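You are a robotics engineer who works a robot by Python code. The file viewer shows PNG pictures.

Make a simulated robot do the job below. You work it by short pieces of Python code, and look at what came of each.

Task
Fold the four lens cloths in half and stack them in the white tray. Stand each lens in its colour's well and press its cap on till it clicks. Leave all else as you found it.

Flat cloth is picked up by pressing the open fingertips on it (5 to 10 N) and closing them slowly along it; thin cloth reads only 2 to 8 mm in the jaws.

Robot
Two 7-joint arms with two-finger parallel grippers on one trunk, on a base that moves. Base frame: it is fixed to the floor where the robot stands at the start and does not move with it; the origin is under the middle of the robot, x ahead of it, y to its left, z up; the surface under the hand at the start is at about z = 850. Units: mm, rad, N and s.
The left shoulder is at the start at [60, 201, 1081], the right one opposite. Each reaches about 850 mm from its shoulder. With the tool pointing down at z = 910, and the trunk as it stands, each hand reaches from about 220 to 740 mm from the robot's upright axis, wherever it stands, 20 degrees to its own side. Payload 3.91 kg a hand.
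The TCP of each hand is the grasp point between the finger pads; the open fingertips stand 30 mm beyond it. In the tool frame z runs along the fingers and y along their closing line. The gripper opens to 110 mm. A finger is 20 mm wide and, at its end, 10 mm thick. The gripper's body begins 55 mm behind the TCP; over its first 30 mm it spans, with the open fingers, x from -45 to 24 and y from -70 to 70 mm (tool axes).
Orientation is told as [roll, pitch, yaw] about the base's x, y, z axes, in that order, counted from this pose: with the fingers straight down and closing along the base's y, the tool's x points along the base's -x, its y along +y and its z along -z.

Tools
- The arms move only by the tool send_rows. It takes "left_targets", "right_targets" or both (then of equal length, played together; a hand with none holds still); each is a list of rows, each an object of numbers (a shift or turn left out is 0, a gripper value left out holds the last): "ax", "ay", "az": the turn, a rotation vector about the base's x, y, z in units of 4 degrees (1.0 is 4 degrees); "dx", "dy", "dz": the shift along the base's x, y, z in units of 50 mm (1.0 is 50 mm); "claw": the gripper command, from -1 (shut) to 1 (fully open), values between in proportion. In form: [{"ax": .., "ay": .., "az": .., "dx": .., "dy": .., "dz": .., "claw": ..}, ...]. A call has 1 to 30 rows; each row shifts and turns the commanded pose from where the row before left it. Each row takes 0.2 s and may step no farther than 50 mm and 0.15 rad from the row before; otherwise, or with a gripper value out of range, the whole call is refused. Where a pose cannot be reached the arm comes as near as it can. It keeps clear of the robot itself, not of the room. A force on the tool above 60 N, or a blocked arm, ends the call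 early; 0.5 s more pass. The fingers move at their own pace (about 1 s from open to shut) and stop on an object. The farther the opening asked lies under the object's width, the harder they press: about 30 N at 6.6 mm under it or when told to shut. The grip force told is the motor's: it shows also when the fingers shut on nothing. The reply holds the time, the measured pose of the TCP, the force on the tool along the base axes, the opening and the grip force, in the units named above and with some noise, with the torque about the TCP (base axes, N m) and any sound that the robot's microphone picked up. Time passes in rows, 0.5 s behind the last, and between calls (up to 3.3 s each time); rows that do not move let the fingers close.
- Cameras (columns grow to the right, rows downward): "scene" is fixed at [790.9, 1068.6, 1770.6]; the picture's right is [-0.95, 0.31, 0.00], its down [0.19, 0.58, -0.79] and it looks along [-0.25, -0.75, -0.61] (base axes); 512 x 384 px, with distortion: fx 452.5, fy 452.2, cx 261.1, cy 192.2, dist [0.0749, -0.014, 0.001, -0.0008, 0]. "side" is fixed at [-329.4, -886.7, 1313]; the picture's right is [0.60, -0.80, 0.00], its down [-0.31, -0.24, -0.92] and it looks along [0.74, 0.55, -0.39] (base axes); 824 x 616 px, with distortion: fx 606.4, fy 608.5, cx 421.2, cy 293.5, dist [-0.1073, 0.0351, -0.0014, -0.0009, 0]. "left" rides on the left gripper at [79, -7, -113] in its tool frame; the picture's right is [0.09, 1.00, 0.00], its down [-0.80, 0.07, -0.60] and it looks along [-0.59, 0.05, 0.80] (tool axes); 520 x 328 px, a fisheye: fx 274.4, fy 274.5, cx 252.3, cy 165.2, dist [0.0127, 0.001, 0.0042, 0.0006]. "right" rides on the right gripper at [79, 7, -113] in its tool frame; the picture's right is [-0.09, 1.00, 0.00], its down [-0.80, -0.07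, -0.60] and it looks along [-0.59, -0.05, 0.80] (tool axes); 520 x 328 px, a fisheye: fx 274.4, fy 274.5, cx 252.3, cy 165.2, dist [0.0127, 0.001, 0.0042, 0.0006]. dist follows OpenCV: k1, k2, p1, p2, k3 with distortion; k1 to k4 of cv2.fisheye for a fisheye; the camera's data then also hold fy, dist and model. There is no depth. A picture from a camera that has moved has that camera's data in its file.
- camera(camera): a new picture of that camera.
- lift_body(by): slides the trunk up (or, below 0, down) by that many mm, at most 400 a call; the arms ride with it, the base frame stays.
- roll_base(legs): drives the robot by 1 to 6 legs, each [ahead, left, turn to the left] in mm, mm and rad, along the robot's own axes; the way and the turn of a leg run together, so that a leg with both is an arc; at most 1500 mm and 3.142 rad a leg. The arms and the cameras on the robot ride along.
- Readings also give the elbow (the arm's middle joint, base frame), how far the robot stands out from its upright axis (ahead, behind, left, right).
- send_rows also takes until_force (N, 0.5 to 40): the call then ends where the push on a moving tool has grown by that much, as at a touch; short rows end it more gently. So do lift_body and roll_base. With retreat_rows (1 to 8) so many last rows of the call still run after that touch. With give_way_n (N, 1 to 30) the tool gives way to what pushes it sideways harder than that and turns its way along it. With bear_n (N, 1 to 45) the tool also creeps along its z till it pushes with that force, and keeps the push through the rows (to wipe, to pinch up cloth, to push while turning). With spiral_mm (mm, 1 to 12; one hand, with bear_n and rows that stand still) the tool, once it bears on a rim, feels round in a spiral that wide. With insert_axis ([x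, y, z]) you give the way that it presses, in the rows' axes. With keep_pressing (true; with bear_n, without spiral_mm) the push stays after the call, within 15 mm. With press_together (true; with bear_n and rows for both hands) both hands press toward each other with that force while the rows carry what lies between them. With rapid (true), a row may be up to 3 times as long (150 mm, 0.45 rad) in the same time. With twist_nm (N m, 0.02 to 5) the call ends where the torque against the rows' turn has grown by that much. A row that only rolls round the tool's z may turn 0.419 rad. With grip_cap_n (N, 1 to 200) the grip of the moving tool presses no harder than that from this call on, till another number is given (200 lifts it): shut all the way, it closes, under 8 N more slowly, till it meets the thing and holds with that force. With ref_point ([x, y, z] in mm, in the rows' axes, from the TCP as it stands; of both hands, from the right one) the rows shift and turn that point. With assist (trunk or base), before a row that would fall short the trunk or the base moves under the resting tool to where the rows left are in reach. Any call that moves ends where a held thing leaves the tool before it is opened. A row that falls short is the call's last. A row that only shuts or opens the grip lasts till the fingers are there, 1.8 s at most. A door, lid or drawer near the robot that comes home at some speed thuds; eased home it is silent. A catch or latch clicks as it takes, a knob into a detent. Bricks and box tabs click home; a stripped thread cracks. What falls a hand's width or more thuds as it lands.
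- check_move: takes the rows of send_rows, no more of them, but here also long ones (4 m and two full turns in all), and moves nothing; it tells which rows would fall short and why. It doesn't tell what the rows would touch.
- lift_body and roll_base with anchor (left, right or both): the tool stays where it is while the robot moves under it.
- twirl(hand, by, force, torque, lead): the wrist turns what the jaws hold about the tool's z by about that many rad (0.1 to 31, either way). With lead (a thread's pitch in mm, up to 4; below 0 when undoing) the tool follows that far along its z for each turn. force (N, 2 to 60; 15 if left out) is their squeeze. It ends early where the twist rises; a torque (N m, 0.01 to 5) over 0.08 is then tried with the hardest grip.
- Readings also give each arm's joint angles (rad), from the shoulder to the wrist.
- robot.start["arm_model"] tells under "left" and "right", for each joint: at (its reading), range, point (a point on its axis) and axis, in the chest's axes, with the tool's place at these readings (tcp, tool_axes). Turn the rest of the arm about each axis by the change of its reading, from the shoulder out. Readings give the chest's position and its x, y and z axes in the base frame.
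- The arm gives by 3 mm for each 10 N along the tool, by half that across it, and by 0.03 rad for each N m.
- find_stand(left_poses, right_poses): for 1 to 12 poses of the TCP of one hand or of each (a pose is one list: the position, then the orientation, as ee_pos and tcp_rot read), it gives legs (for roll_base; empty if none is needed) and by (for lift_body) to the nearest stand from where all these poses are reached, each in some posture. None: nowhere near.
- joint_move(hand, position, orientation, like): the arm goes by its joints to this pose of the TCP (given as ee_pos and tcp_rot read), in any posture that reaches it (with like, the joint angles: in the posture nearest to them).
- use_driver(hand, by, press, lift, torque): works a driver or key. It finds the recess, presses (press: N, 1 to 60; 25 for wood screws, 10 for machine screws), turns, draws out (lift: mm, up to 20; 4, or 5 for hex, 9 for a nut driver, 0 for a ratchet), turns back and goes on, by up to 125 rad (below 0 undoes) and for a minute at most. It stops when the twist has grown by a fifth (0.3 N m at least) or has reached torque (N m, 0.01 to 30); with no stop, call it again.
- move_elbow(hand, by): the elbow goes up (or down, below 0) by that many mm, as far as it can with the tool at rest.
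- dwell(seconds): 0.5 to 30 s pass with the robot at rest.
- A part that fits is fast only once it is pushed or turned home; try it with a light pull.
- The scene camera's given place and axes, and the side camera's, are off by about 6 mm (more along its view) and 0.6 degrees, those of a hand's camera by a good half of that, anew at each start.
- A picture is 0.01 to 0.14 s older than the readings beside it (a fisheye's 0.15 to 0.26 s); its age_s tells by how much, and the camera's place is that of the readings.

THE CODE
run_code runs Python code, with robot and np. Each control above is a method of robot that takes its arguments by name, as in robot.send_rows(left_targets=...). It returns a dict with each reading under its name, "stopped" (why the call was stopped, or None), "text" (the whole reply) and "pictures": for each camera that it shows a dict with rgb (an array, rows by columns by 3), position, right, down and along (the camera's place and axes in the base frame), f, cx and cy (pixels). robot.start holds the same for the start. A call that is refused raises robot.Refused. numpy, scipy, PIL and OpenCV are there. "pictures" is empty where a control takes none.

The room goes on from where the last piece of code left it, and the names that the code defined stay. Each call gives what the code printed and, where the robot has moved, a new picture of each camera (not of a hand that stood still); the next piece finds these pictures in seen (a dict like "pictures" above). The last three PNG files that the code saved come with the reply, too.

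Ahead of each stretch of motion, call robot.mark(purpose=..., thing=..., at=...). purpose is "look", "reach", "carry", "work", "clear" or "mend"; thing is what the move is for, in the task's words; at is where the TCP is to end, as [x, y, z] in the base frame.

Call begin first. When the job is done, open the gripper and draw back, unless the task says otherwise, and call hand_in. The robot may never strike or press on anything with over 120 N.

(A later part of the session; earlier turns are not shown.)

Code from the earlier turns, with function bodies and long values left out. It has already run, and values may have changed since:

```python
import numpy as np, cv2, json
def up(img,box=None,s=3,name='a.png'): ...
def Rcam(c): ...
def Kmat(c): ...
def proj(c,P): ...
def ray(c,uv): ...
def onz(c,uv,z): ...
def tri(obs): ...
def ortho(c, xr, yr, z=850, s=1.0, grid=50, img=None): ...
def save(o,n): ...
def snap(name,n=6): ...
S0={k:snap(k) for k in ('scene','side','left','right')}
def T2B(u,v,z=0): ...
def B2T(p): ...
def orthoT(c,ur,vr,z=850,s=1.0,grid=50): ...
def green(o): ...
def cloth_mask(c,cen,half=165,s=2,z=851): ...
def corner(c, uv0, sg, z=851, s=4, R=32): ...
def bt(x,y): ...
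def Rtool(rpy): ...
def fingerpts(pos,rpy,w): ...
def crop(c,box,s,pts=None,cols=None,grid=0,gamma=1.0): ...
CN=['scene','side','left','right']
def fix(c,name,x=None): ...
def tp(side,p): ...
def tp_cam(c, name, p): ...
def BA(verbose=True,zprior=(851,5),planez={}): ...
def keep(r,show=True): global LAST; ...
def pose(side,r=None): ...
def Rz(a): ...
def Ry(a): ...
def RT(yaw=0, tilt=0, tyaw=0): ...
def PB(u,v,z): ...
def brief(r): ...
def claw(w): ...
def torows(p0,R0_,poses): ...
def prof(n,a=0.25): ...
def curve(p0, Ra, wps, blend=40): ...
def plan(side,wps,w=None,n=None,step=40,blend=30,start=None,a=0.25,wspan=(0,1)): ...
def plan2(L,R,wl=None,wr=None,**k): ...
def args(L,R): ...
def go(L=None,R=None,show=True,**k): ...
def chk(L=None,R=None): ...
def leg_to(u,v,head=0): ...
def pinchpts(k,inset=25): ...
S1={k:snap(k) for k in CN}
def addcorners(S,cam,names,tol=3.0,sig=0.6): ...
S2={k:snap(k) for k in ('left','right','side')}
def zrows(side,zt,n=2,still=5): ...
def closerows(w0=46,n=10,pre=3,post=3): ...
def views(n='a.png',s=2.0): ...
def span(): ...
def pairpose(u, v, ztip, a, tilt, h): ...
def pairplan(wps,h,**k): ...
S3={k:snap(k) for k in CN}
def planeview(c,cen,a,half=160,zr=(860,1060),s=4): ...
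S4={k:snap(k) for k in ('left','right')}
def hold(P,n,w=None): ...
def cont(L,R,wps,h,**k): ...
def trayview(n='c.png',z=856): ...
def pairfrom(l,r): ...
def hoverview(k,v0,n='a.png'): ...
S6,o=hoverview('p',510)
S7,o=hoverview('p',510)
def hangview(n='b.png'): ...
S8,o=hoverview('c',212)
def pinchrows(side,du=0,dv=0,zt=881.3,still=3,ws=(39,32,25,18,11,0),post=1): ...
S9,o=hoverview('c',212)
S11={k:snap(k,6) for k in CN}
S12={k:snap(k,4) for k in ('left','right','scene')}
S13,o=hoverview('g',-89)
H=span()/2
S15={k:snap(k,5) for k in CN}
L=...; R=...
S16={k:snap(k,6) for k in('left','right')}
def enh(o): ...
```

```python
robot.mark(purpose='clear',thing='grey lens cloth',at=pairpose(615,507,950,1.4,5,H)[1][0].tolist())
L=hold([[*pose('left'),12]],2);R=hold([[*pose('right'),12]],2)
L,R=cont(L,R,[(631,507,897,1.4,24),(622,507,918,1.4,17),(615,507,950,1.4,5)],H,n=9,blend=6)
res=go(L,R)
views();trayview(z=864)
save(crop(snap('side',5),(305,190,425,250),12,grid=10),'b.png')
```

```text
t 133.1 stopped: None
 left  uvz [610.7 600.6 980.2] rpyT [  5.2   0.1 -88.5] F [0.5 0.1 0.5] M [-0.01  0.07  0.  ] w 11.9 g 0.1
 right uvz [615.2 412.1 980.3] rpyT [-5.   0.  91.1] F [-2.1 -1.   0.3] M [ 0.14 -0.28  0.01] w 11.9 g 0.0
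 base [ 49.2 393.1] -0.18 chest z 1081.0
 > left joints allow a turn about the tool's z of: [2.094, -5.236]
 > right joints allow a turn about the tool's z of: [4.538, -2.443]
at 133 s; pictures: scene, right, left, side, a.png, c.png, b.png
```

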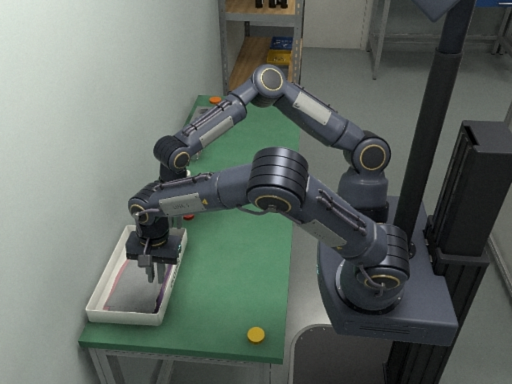

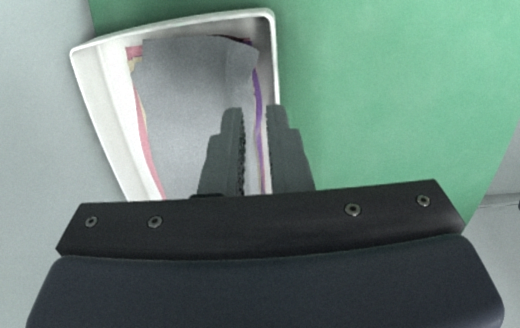

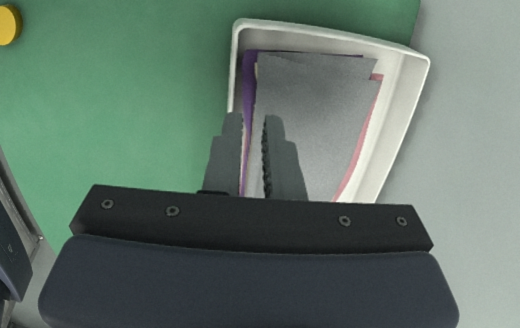

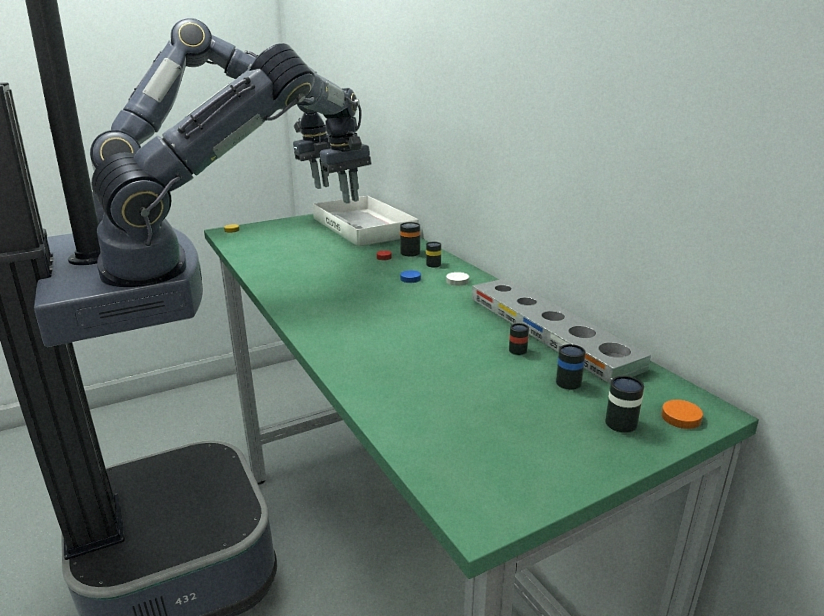

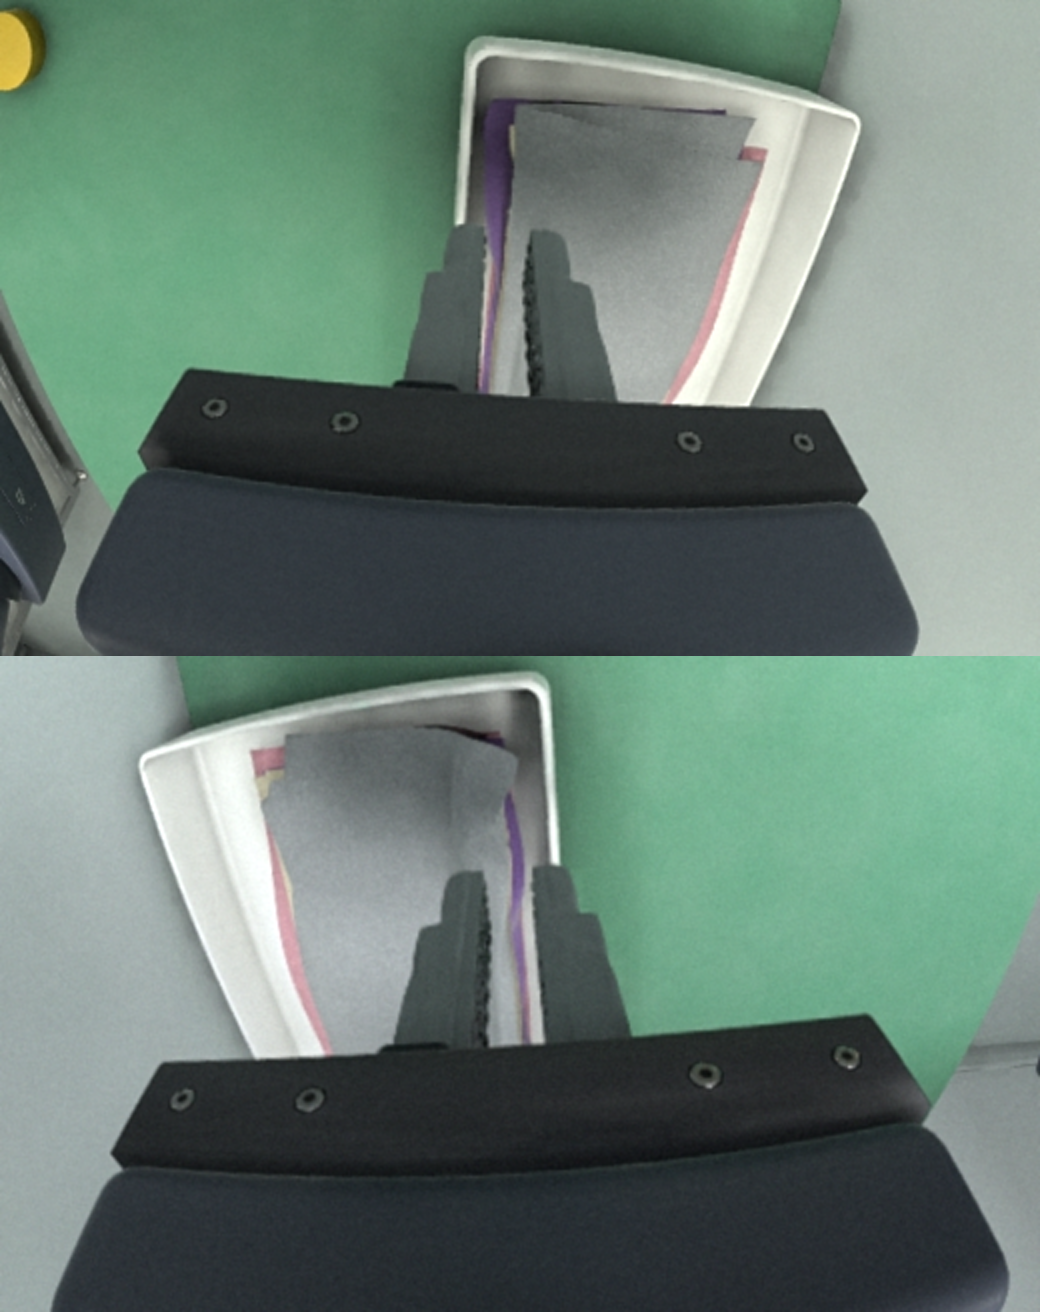

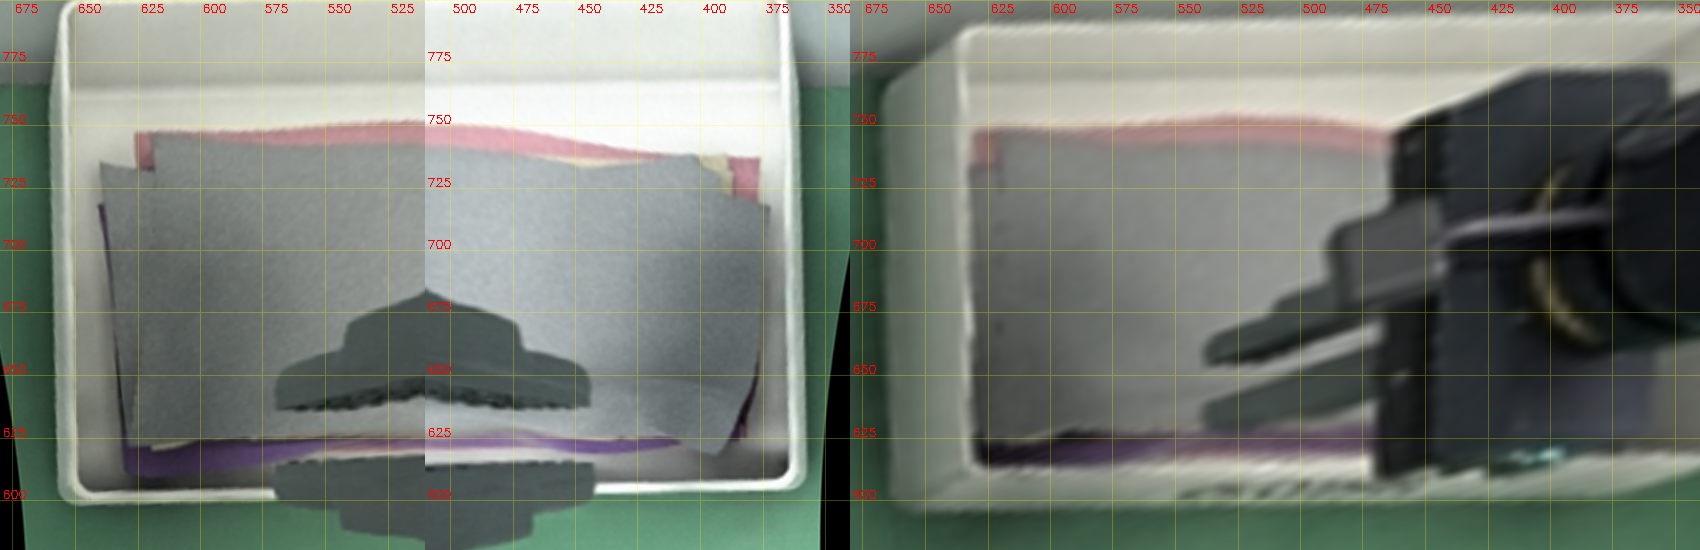

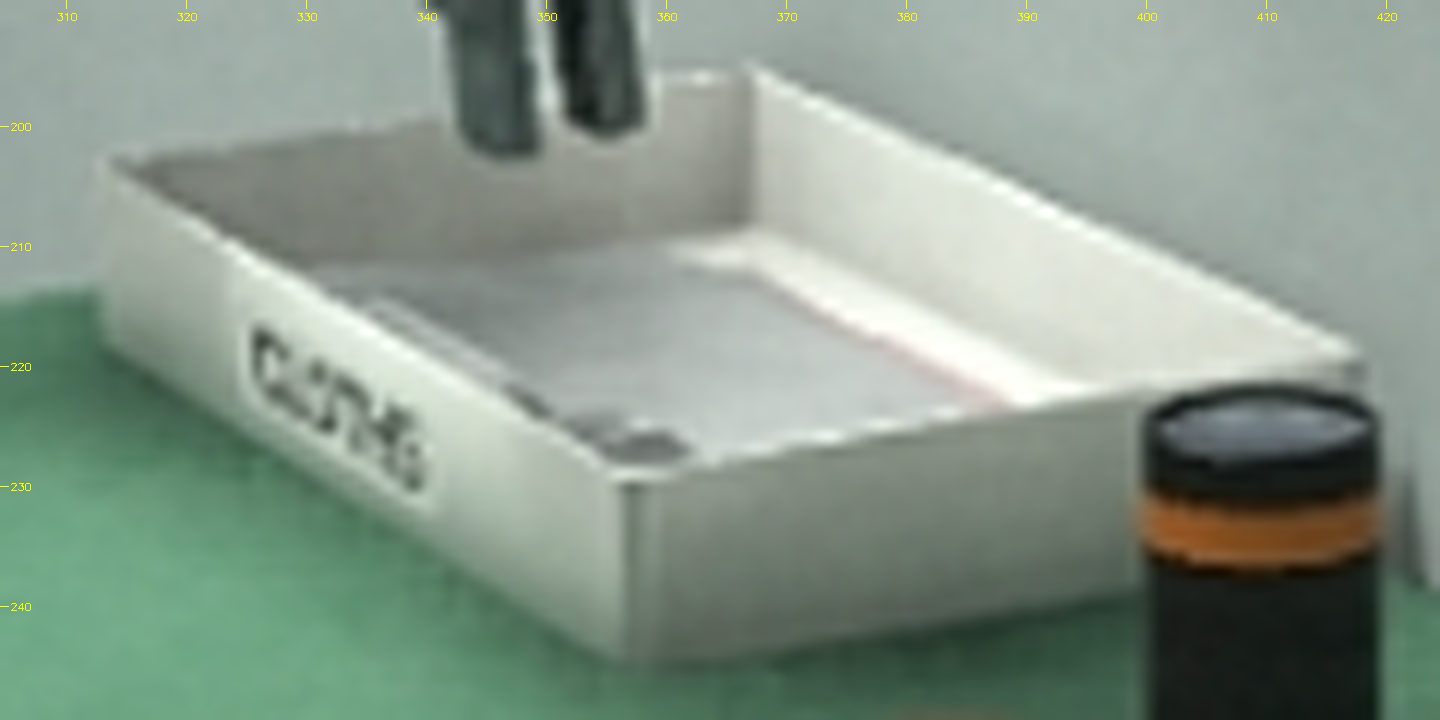

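```python
S17={k:snap(k,6) for k in CN};c={k:fix(S17[k],k) for k in CN}
save(np.hstack([enh(crop(c['right'],(110,15,290,150),6,grid=10))]),'a.png')
for uv in [(356,224),(361,226),(352,224.5),(347,221.5),(335,214.5),(330,211.5)]:
    o=B2T(c['side']['position']);r=B2T(ray(c['side'],uv)[0]);print(uv,[(o+(uu-o[0])/r[0]*r).round(0).tolist() for uu in(625,640,650)])
for z in (865,875,885): print(z,B2T(onz(c['right'],[(258,50),(228,38)],z)).round(0).tolist())
```

```text
(356, 224) [[625.0, 403.0, 892.0], [640.0, 438.0, 881.0], [650.0, 462.0, 873.0]]
(361, 226) [[625.0, 372.0, 895.0], [640.0, 407.0, 884.0], [650.0, 430.0, 876.0]]
(352, 224.5) [[625.0, 429.0, 884.0], [640.0, 465.0, 873.0], [650.0, 489.0, 865.0]]
(347, 221.5) [[625.0, 461.0, 884.0], [640.0, 498.0, 873.0], [650.0, 523.0, 865.0]]
(335, 214.5) [[625.0, 544.0, 883.0], [640.0, 583.0, 872.0], [650.0, 610.0, 864.0]]
(330, 211.5) [[625.0, 581.0, 883.0], [640.0, 621.0, 871.0], [650.0, 648.0, 864.0]]
865 [[619.0, 392.0, 865.0], [642.0, 381.0, 865.0]]
875 [[618.0, 390.0, 875.0], [640.0, 379.0, 875.0]]
885 [[617.0, 388.0, 885.0], [639.0, 377.0, 885.0]]
at 133 s; pictures: a.png
```

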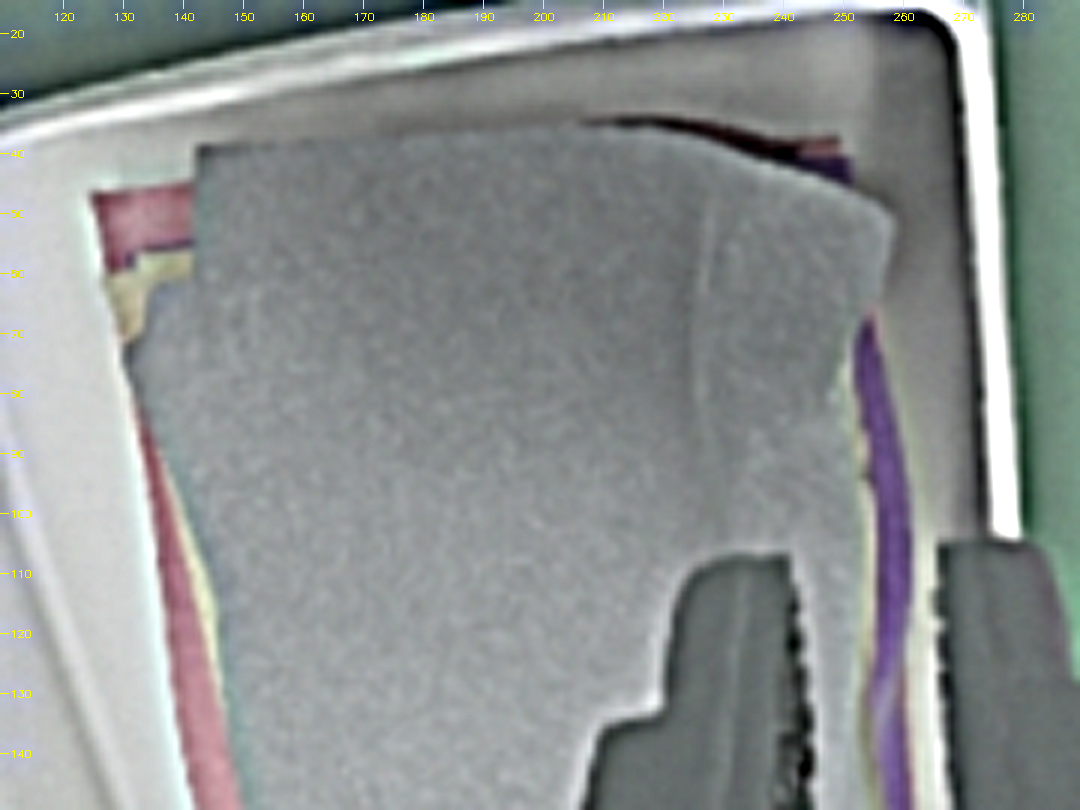

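```python
from scipy.ndimage import map_coordinates, gaussian_filter
def circ_edges(c,cen,z,r,win=3.5,n=72,angs=None):
    # radial edge search on the plane z; returns angle, radius, strength
    img=c['rgb'].astype(float);A=np.linspace(0,2*np.pi,n,endpoint=False) if angs is None else angs;rs=np.arange(-win,win+1e-6,0.1)+r
    U=cen[0]+np.outer(np.cos(A),rs);V=cen[1]+np.outer(np.sin(A),rs)
    uv=proj(c,T2B(U.ravel(),V.ravel(),z))
    I=np.stack([map_coordinates(img[...,k],[uv[:,1],uv[:,0]],order=3,mode='nearest') for k in range(3)],-1).reshape(len(A),len(rs),3)
    G=np.linalg.norm(gaussian_filter(I,(0,2,0),order=(0,1,0),mode='nearest'),axis=-1)
    k=G.argmax(1);ok=(k>2)&(k<len(rs)-3)
    pix=uv.reshape(len(A),len(rs),2)[np.arange(len(A)),k]
    ok&=(pix[:,0]>2)&(pix[:,1]>2)&(pix[:,0]<img.shape[1]-3)&(pix[:,1]<img.shape[0]-3)
    return A,pix,G.max(1),ok
def tile(views,cen,z,r=None,half=40,s=3.2,labels=None):
    out=[]
    for i,c in enumerate(views):
        o=orthoT(c,(cen[0]-half,cen[0]+half),(cen[1]-half,cen[1]+half),z,s,0);o=(255*(o/255.)**0.7).astype(np.uint8)
        m=int(half*s)
        if r:
            for t in np.linspace(0,2*np.pi,24,endpoint=False): cv2.circle(o,(int(round(m+r*s*np.cos(t))),int(round(m+r*s*np.sin(t)))),1,(255,0,255),-1)
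        cv2.circle(o,(m,m),1,(255,0,255),-1)
        if labels: cv2.putText(o,labels[i],(3,14),0,0.45,(255,255,0),1)
        out.append(o)
    return np.hstack(out)
V={}
for nm,S in dict(S0=S0,S1=S1,S2=S2,S3=S3,S4=S4,S6=S6,S7=S7,S8=S8,S9=S9,S11=S11,S12=S12,S13=S13,S15=S15,S17=S17).items():
    for k in S: V[nm+k[0]+(k[1] if k[0]=='s' else '')]=(k,S[k])
def vv(*ns): return [fix(V[n][1],V[n][0]) for n in ns]
def T(ns,cen,z,r=None,**k): return tile(vv(*ns),cen,z,r,labels=ns,**k)
save(np.vstack([T(['S0sc','S0si','S0l','S6l','S11l'],(372,657),862,19),T(['S0sc','S0si','S0l','S4r','S9l'],(628,255),862,17),T(['S0si','S1l','S4r','S12r','S15l'],(614,107),862,21),T(['S0sc','S0si','S0l','S4r','S15l'],(698,42),862,23),T(['S0sc','S0si','S0r','S1l','S3r'],(691,-531),862,25)]),'a.png')
save(np.vstack([T(['S0sc','S0si','S4l','S4r','S12l'],(697,248),922,23),T(['S0sc','S0si','S1l','S4r','S12r'],(700,148),902,16),T(['S0sc','S0si','S0r','S1r','S3l'],(617,-264),896,14),T(['S0si','S0r','S1l','S3l','S3r'],(619,-383),910,18),T(['S0si','S0r','S1r','S1l','S3r'],(609,-495),917,21)]),'b.png')
save(np.vstack([orthoT(c_,(650,780),(-460,-30),877,3,25) for c_ in vv('S0si','S1l','S3l','S15r')]),'c.png')
```

```text
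at 133 s; pictures: a.png, b.png, c.png
```

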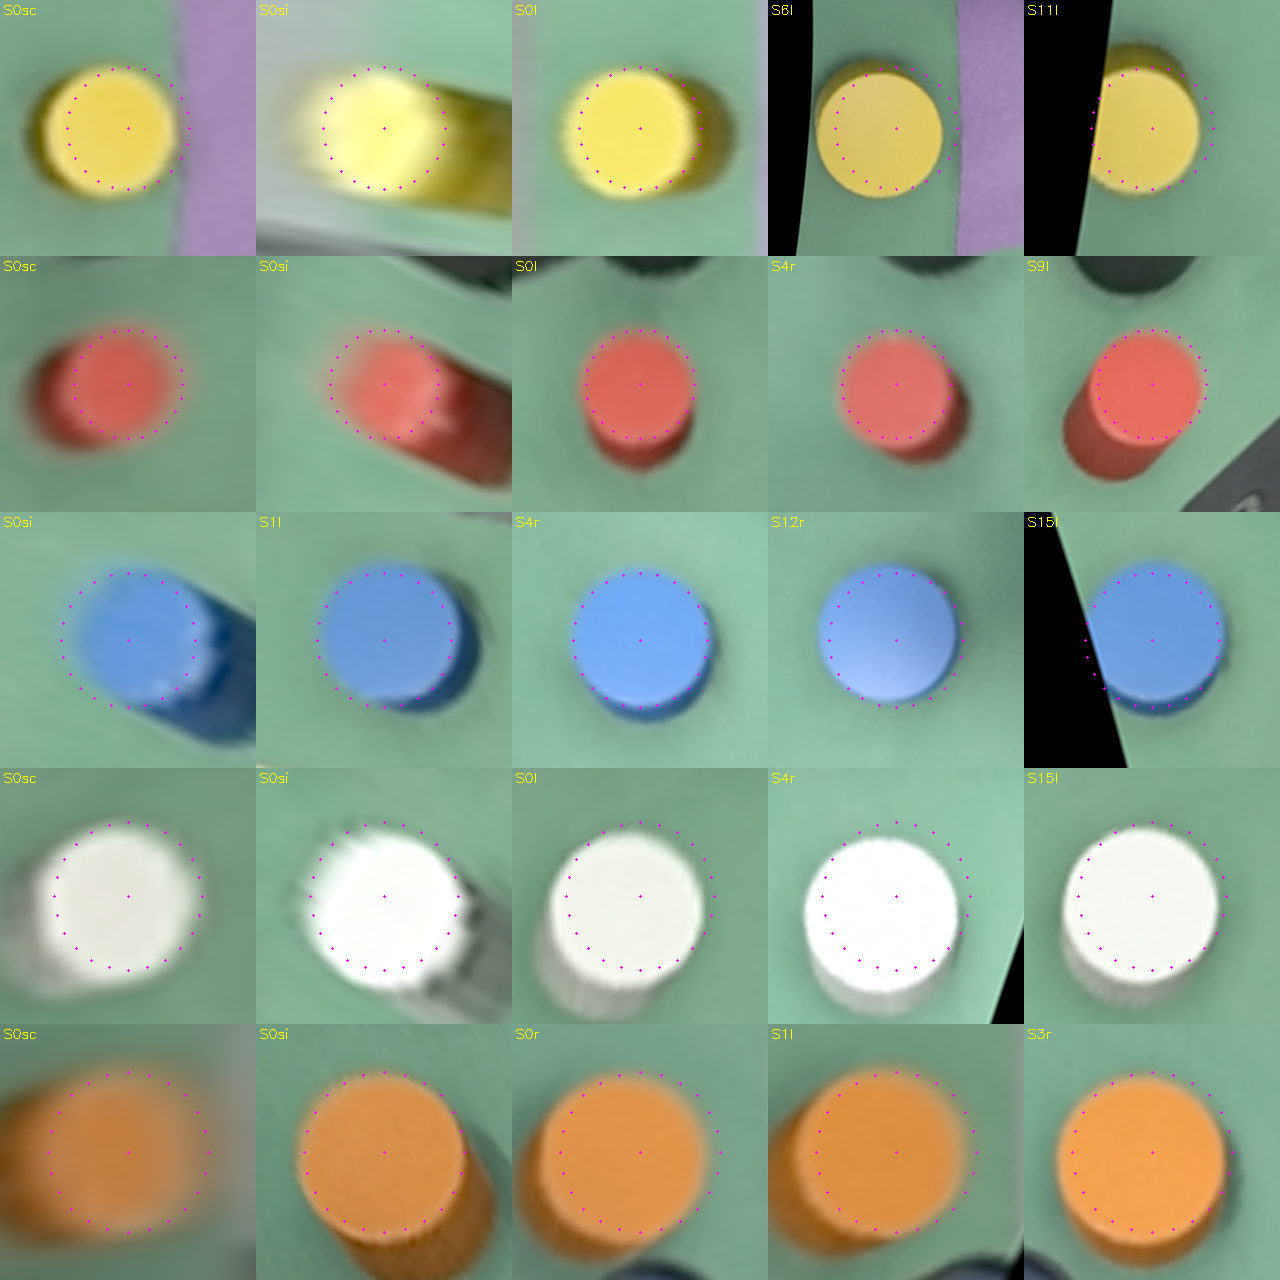

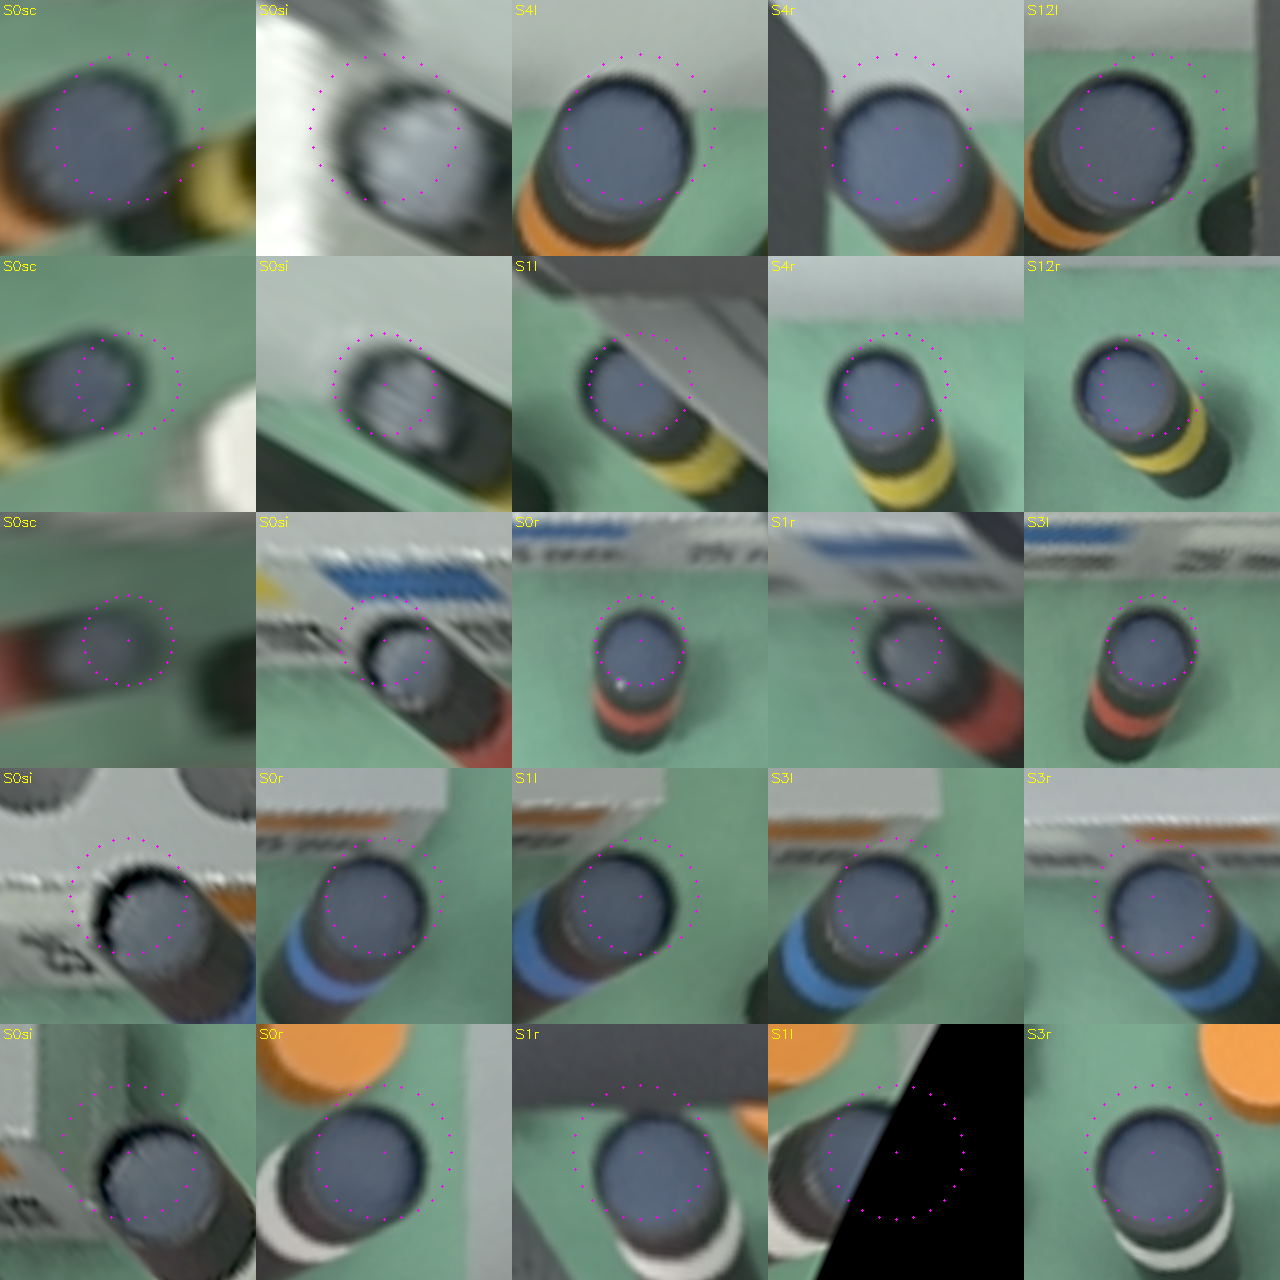

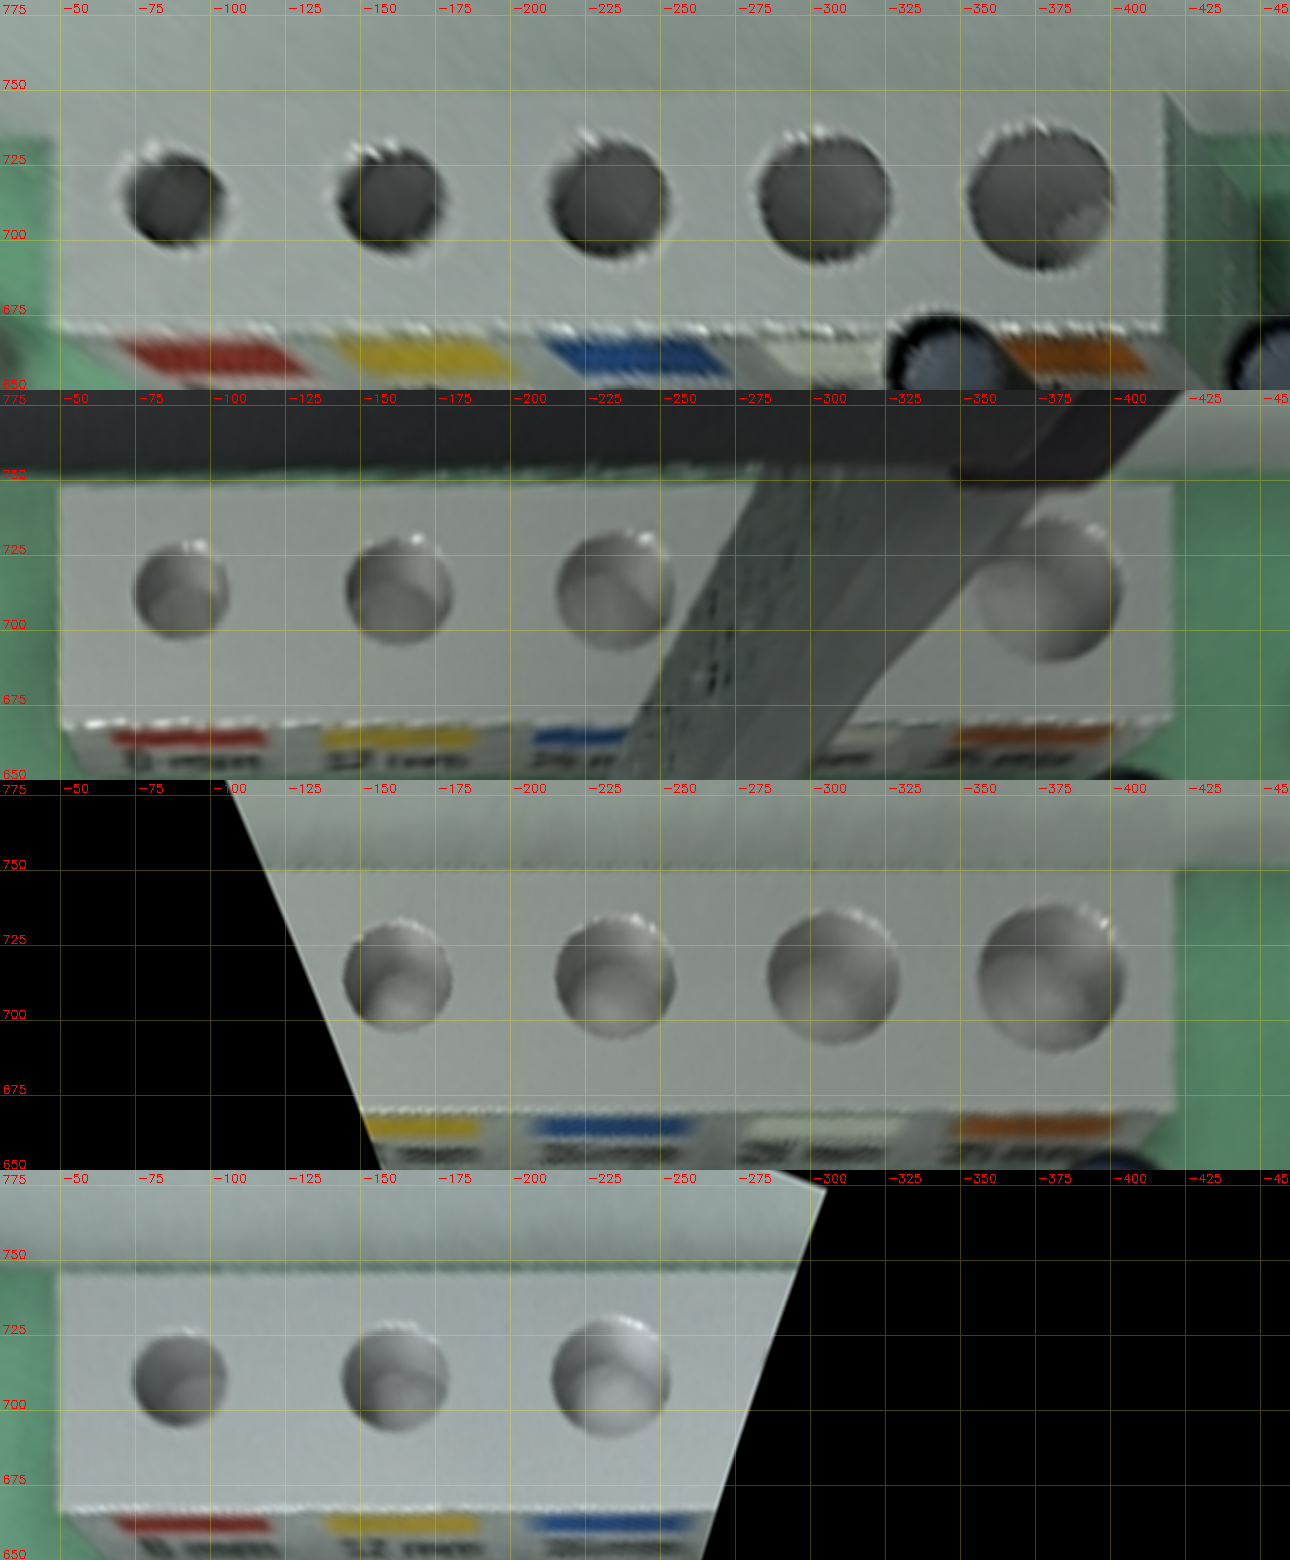

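```python
OB={'ycap':[370,661.3,862,19.5],'rcap':[627,256.5,862,17.5],'bcap':[615.5,107.5,862,21.5],'wcap':[694.5,45.5,862,23.7],'ocap':[690,-528,862,26],
    'olens':[691,253,920,22.5],'ylens':[697,156,900,16.3],'rlens':[613,-264.5,894,14.3],'blens':[615,-381.5,907,18.3],'wlens':[604,-496,914,20.4],
    'rwell':[712.5,-90,876.5,16],'ywell':[712.5,-162.5,876.5,18],'bwell':[712.5,-235,876.5,20],'wwell':[712.5,-307.5,876.5,22.2],'owell':[712.5,-380,876.5,24.4]}
L,R=plan2([(PB(560,625,985),RT(-75)),(PB(370,661.3,950),RT(-10)),(PB(370,661.3,912),RT(0))],[(PB(637,405,945),RT(91.4)),(PB(637,405,922),None)],58,None,step=36)
print(len(L));chk(L,R)
robot.mark(purpose='reach',thing='yellow cap',at=PB(370,661.3,882.5).tolist())
res=go(L,R,show=False)
robot.mark(purpose='work',thing='grey lens cloth',at=PB(637,405,896).tolist())
rows=[dict(dz=-4/50) for i in range(8)]+[dict(dz=15/50),dict(dz=25/50),dict(dz=20/50)]
res=keep(robot.send_rows(right_targets=rows,until_force=3,retreat_rows=3))
S18={k:snap(k,5) for k in CN};c={k:fix(S18[k],k) for k in CN}
save(crop(c['side'],(305,190,425,250),12,grid=10),'b.png')
save(crop(c['right'],(90,5,330,185),5,grid=10),'a.png')
save(tile([c['left']],OB['ycap'][:2],862,19.5,s=8),'c.png')
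```

```text
18
every row is in reach
t 140.3 stopped: None
 left  uvz [369.2 661.4 912.3] rpyT [-0.2  0.3 -0.2] F [ 0.  -0.1  0.6] M [0.01 0.01 0.  ] w 58.3 g 0.1
 right uvz [637.  405.  956.5] rpyT [ 0.2 -0.1 91.3] F [ 0.2 -0.  -0.2] M [ 0.01  0.04 -0.01] w 11.9 g 0.0
 base [ 49.2 393.1] -0.18 chest z 1080.7
 > right joints allow a turn about the tool's z of: [4.538, -2.269]
 > a touch in row 8; it went on from row 9
at 140 s; pictures: scene, right, left, side, b.png, a.png, c.png
```

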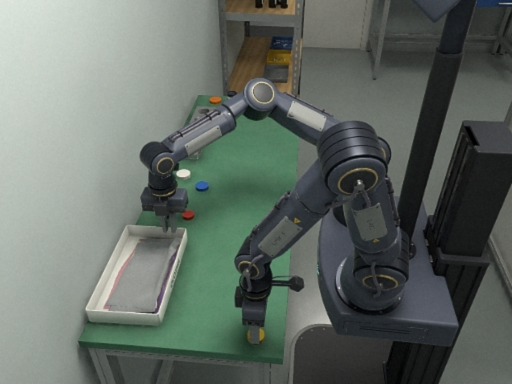

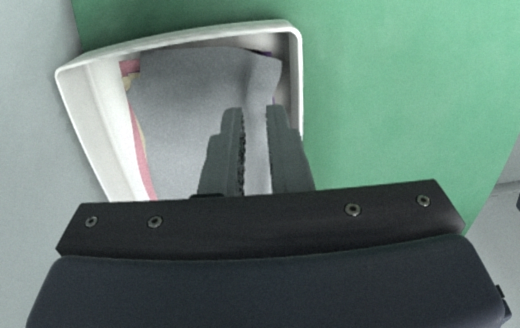

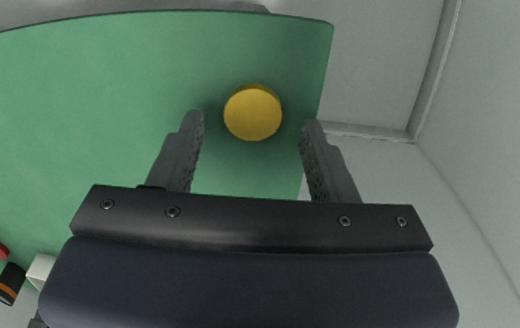

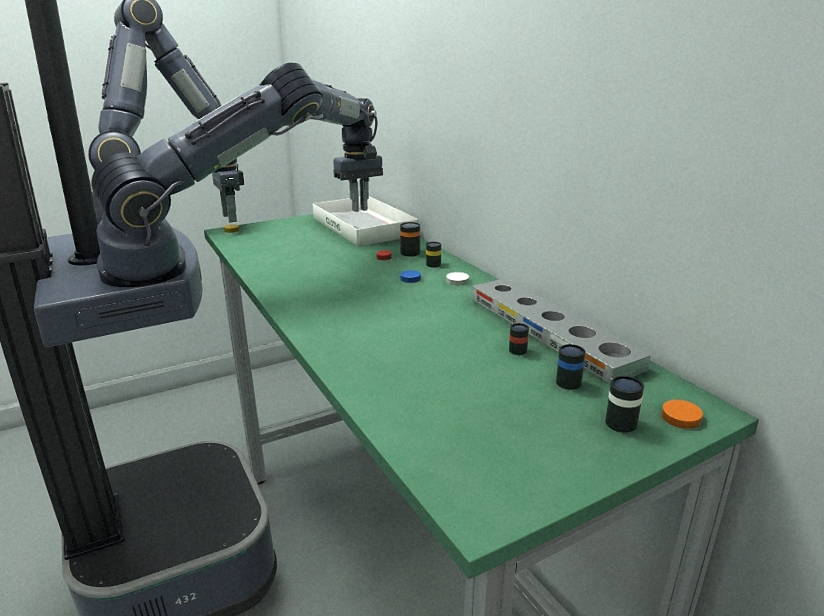

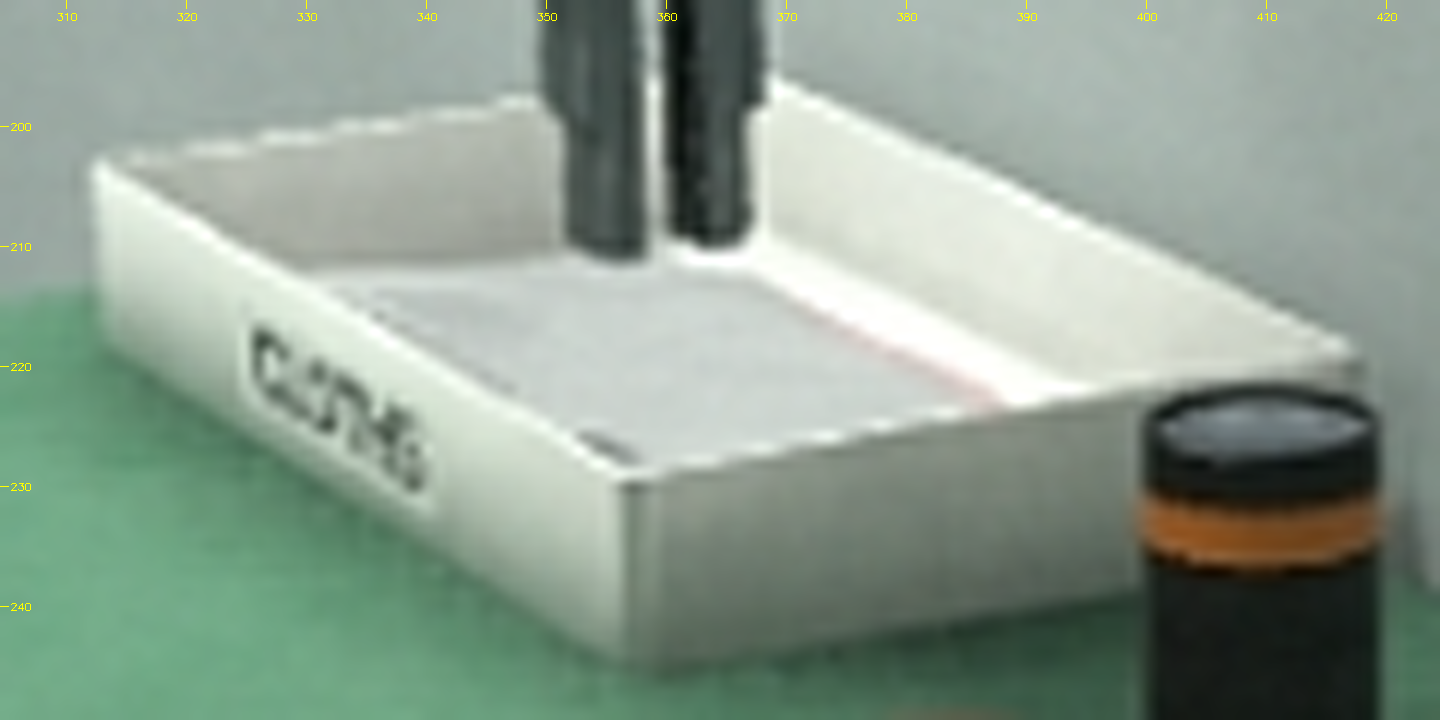

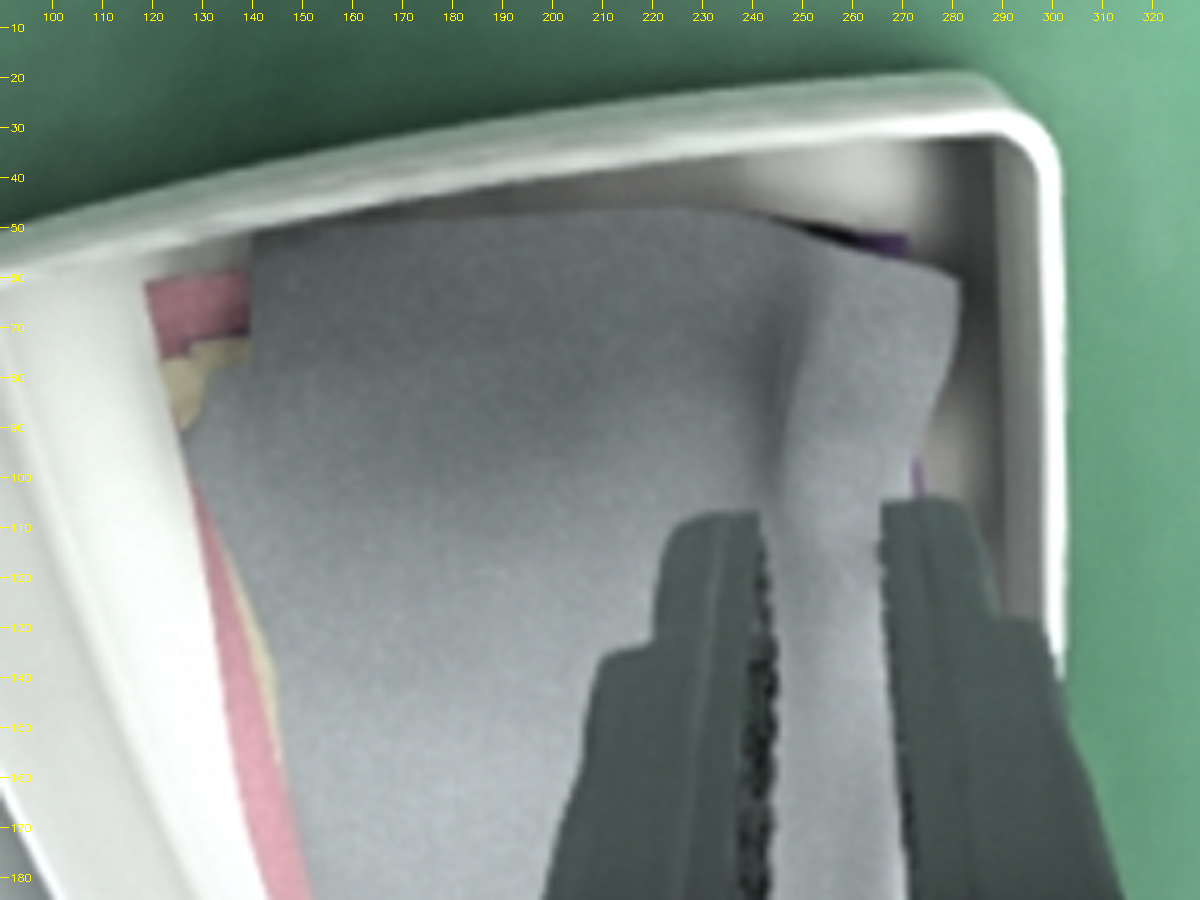

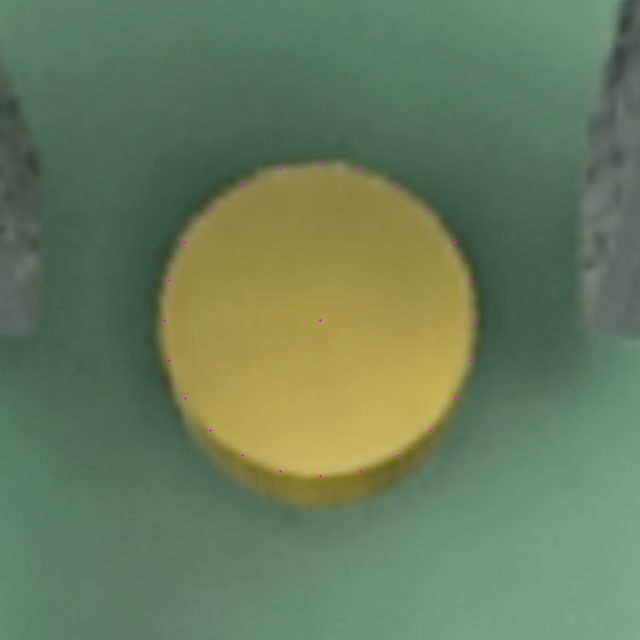

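```python
robot.mark(purpose='reach',thing='yellow cap and orange lens',at=PB(370.1,661.6,882.5).tolist())
Rr=plan('right',[(PB(650,340,985),RT(55)),(PB(691,253,985),RT(3)),(PB(691,253,966),RT(0))],62,n=15,blend=20)
Ll=plan('left',[(PB(370.1,661.6,882.6),RT(0))],None,n=6);Ll=hold(hold(Ll,2),7,0)
chk(Ll,Rr)
res=go(Ll,Rr)
S19={k:snap(k,5) for k in ('left','right')};c={k:fix(S19[k],k) for k in S19}
save(np.hstack([tile([c['left']],B2T(pose('left')[0])[:2],862,19.5,s=8),tile([c['right']],B2T(pose('right')[0])[:2],920,22.5,s=8)]),'c.png')
```

```text
every row is in reach
t 144.3 stopped: None
 left  uvz [370.1 661.9 882.5] rpyT [-0.2  0.2 -0.2] F [-0.   0.1  0.4] M [-0.01  0.01  0.01] w 38.1 g 30.3
 right uvz [690.5 253.4 966.3] rpyT [-0.1  0.1  0.3] F [ 2.1  1.  -0.1] M [-0.14  0.28 -0.01] w 61.8 g 0.0
 base [ 49.2 393.1] -0.18 chest z 1081.0
 > left joints allow a turn about the tool's z of: [3.84, -4.363]
 > right joints allow a turn about the tool's z of: [2.967, -3.491]
at 144 s; pictures: scene, right, left, side, c.png
```

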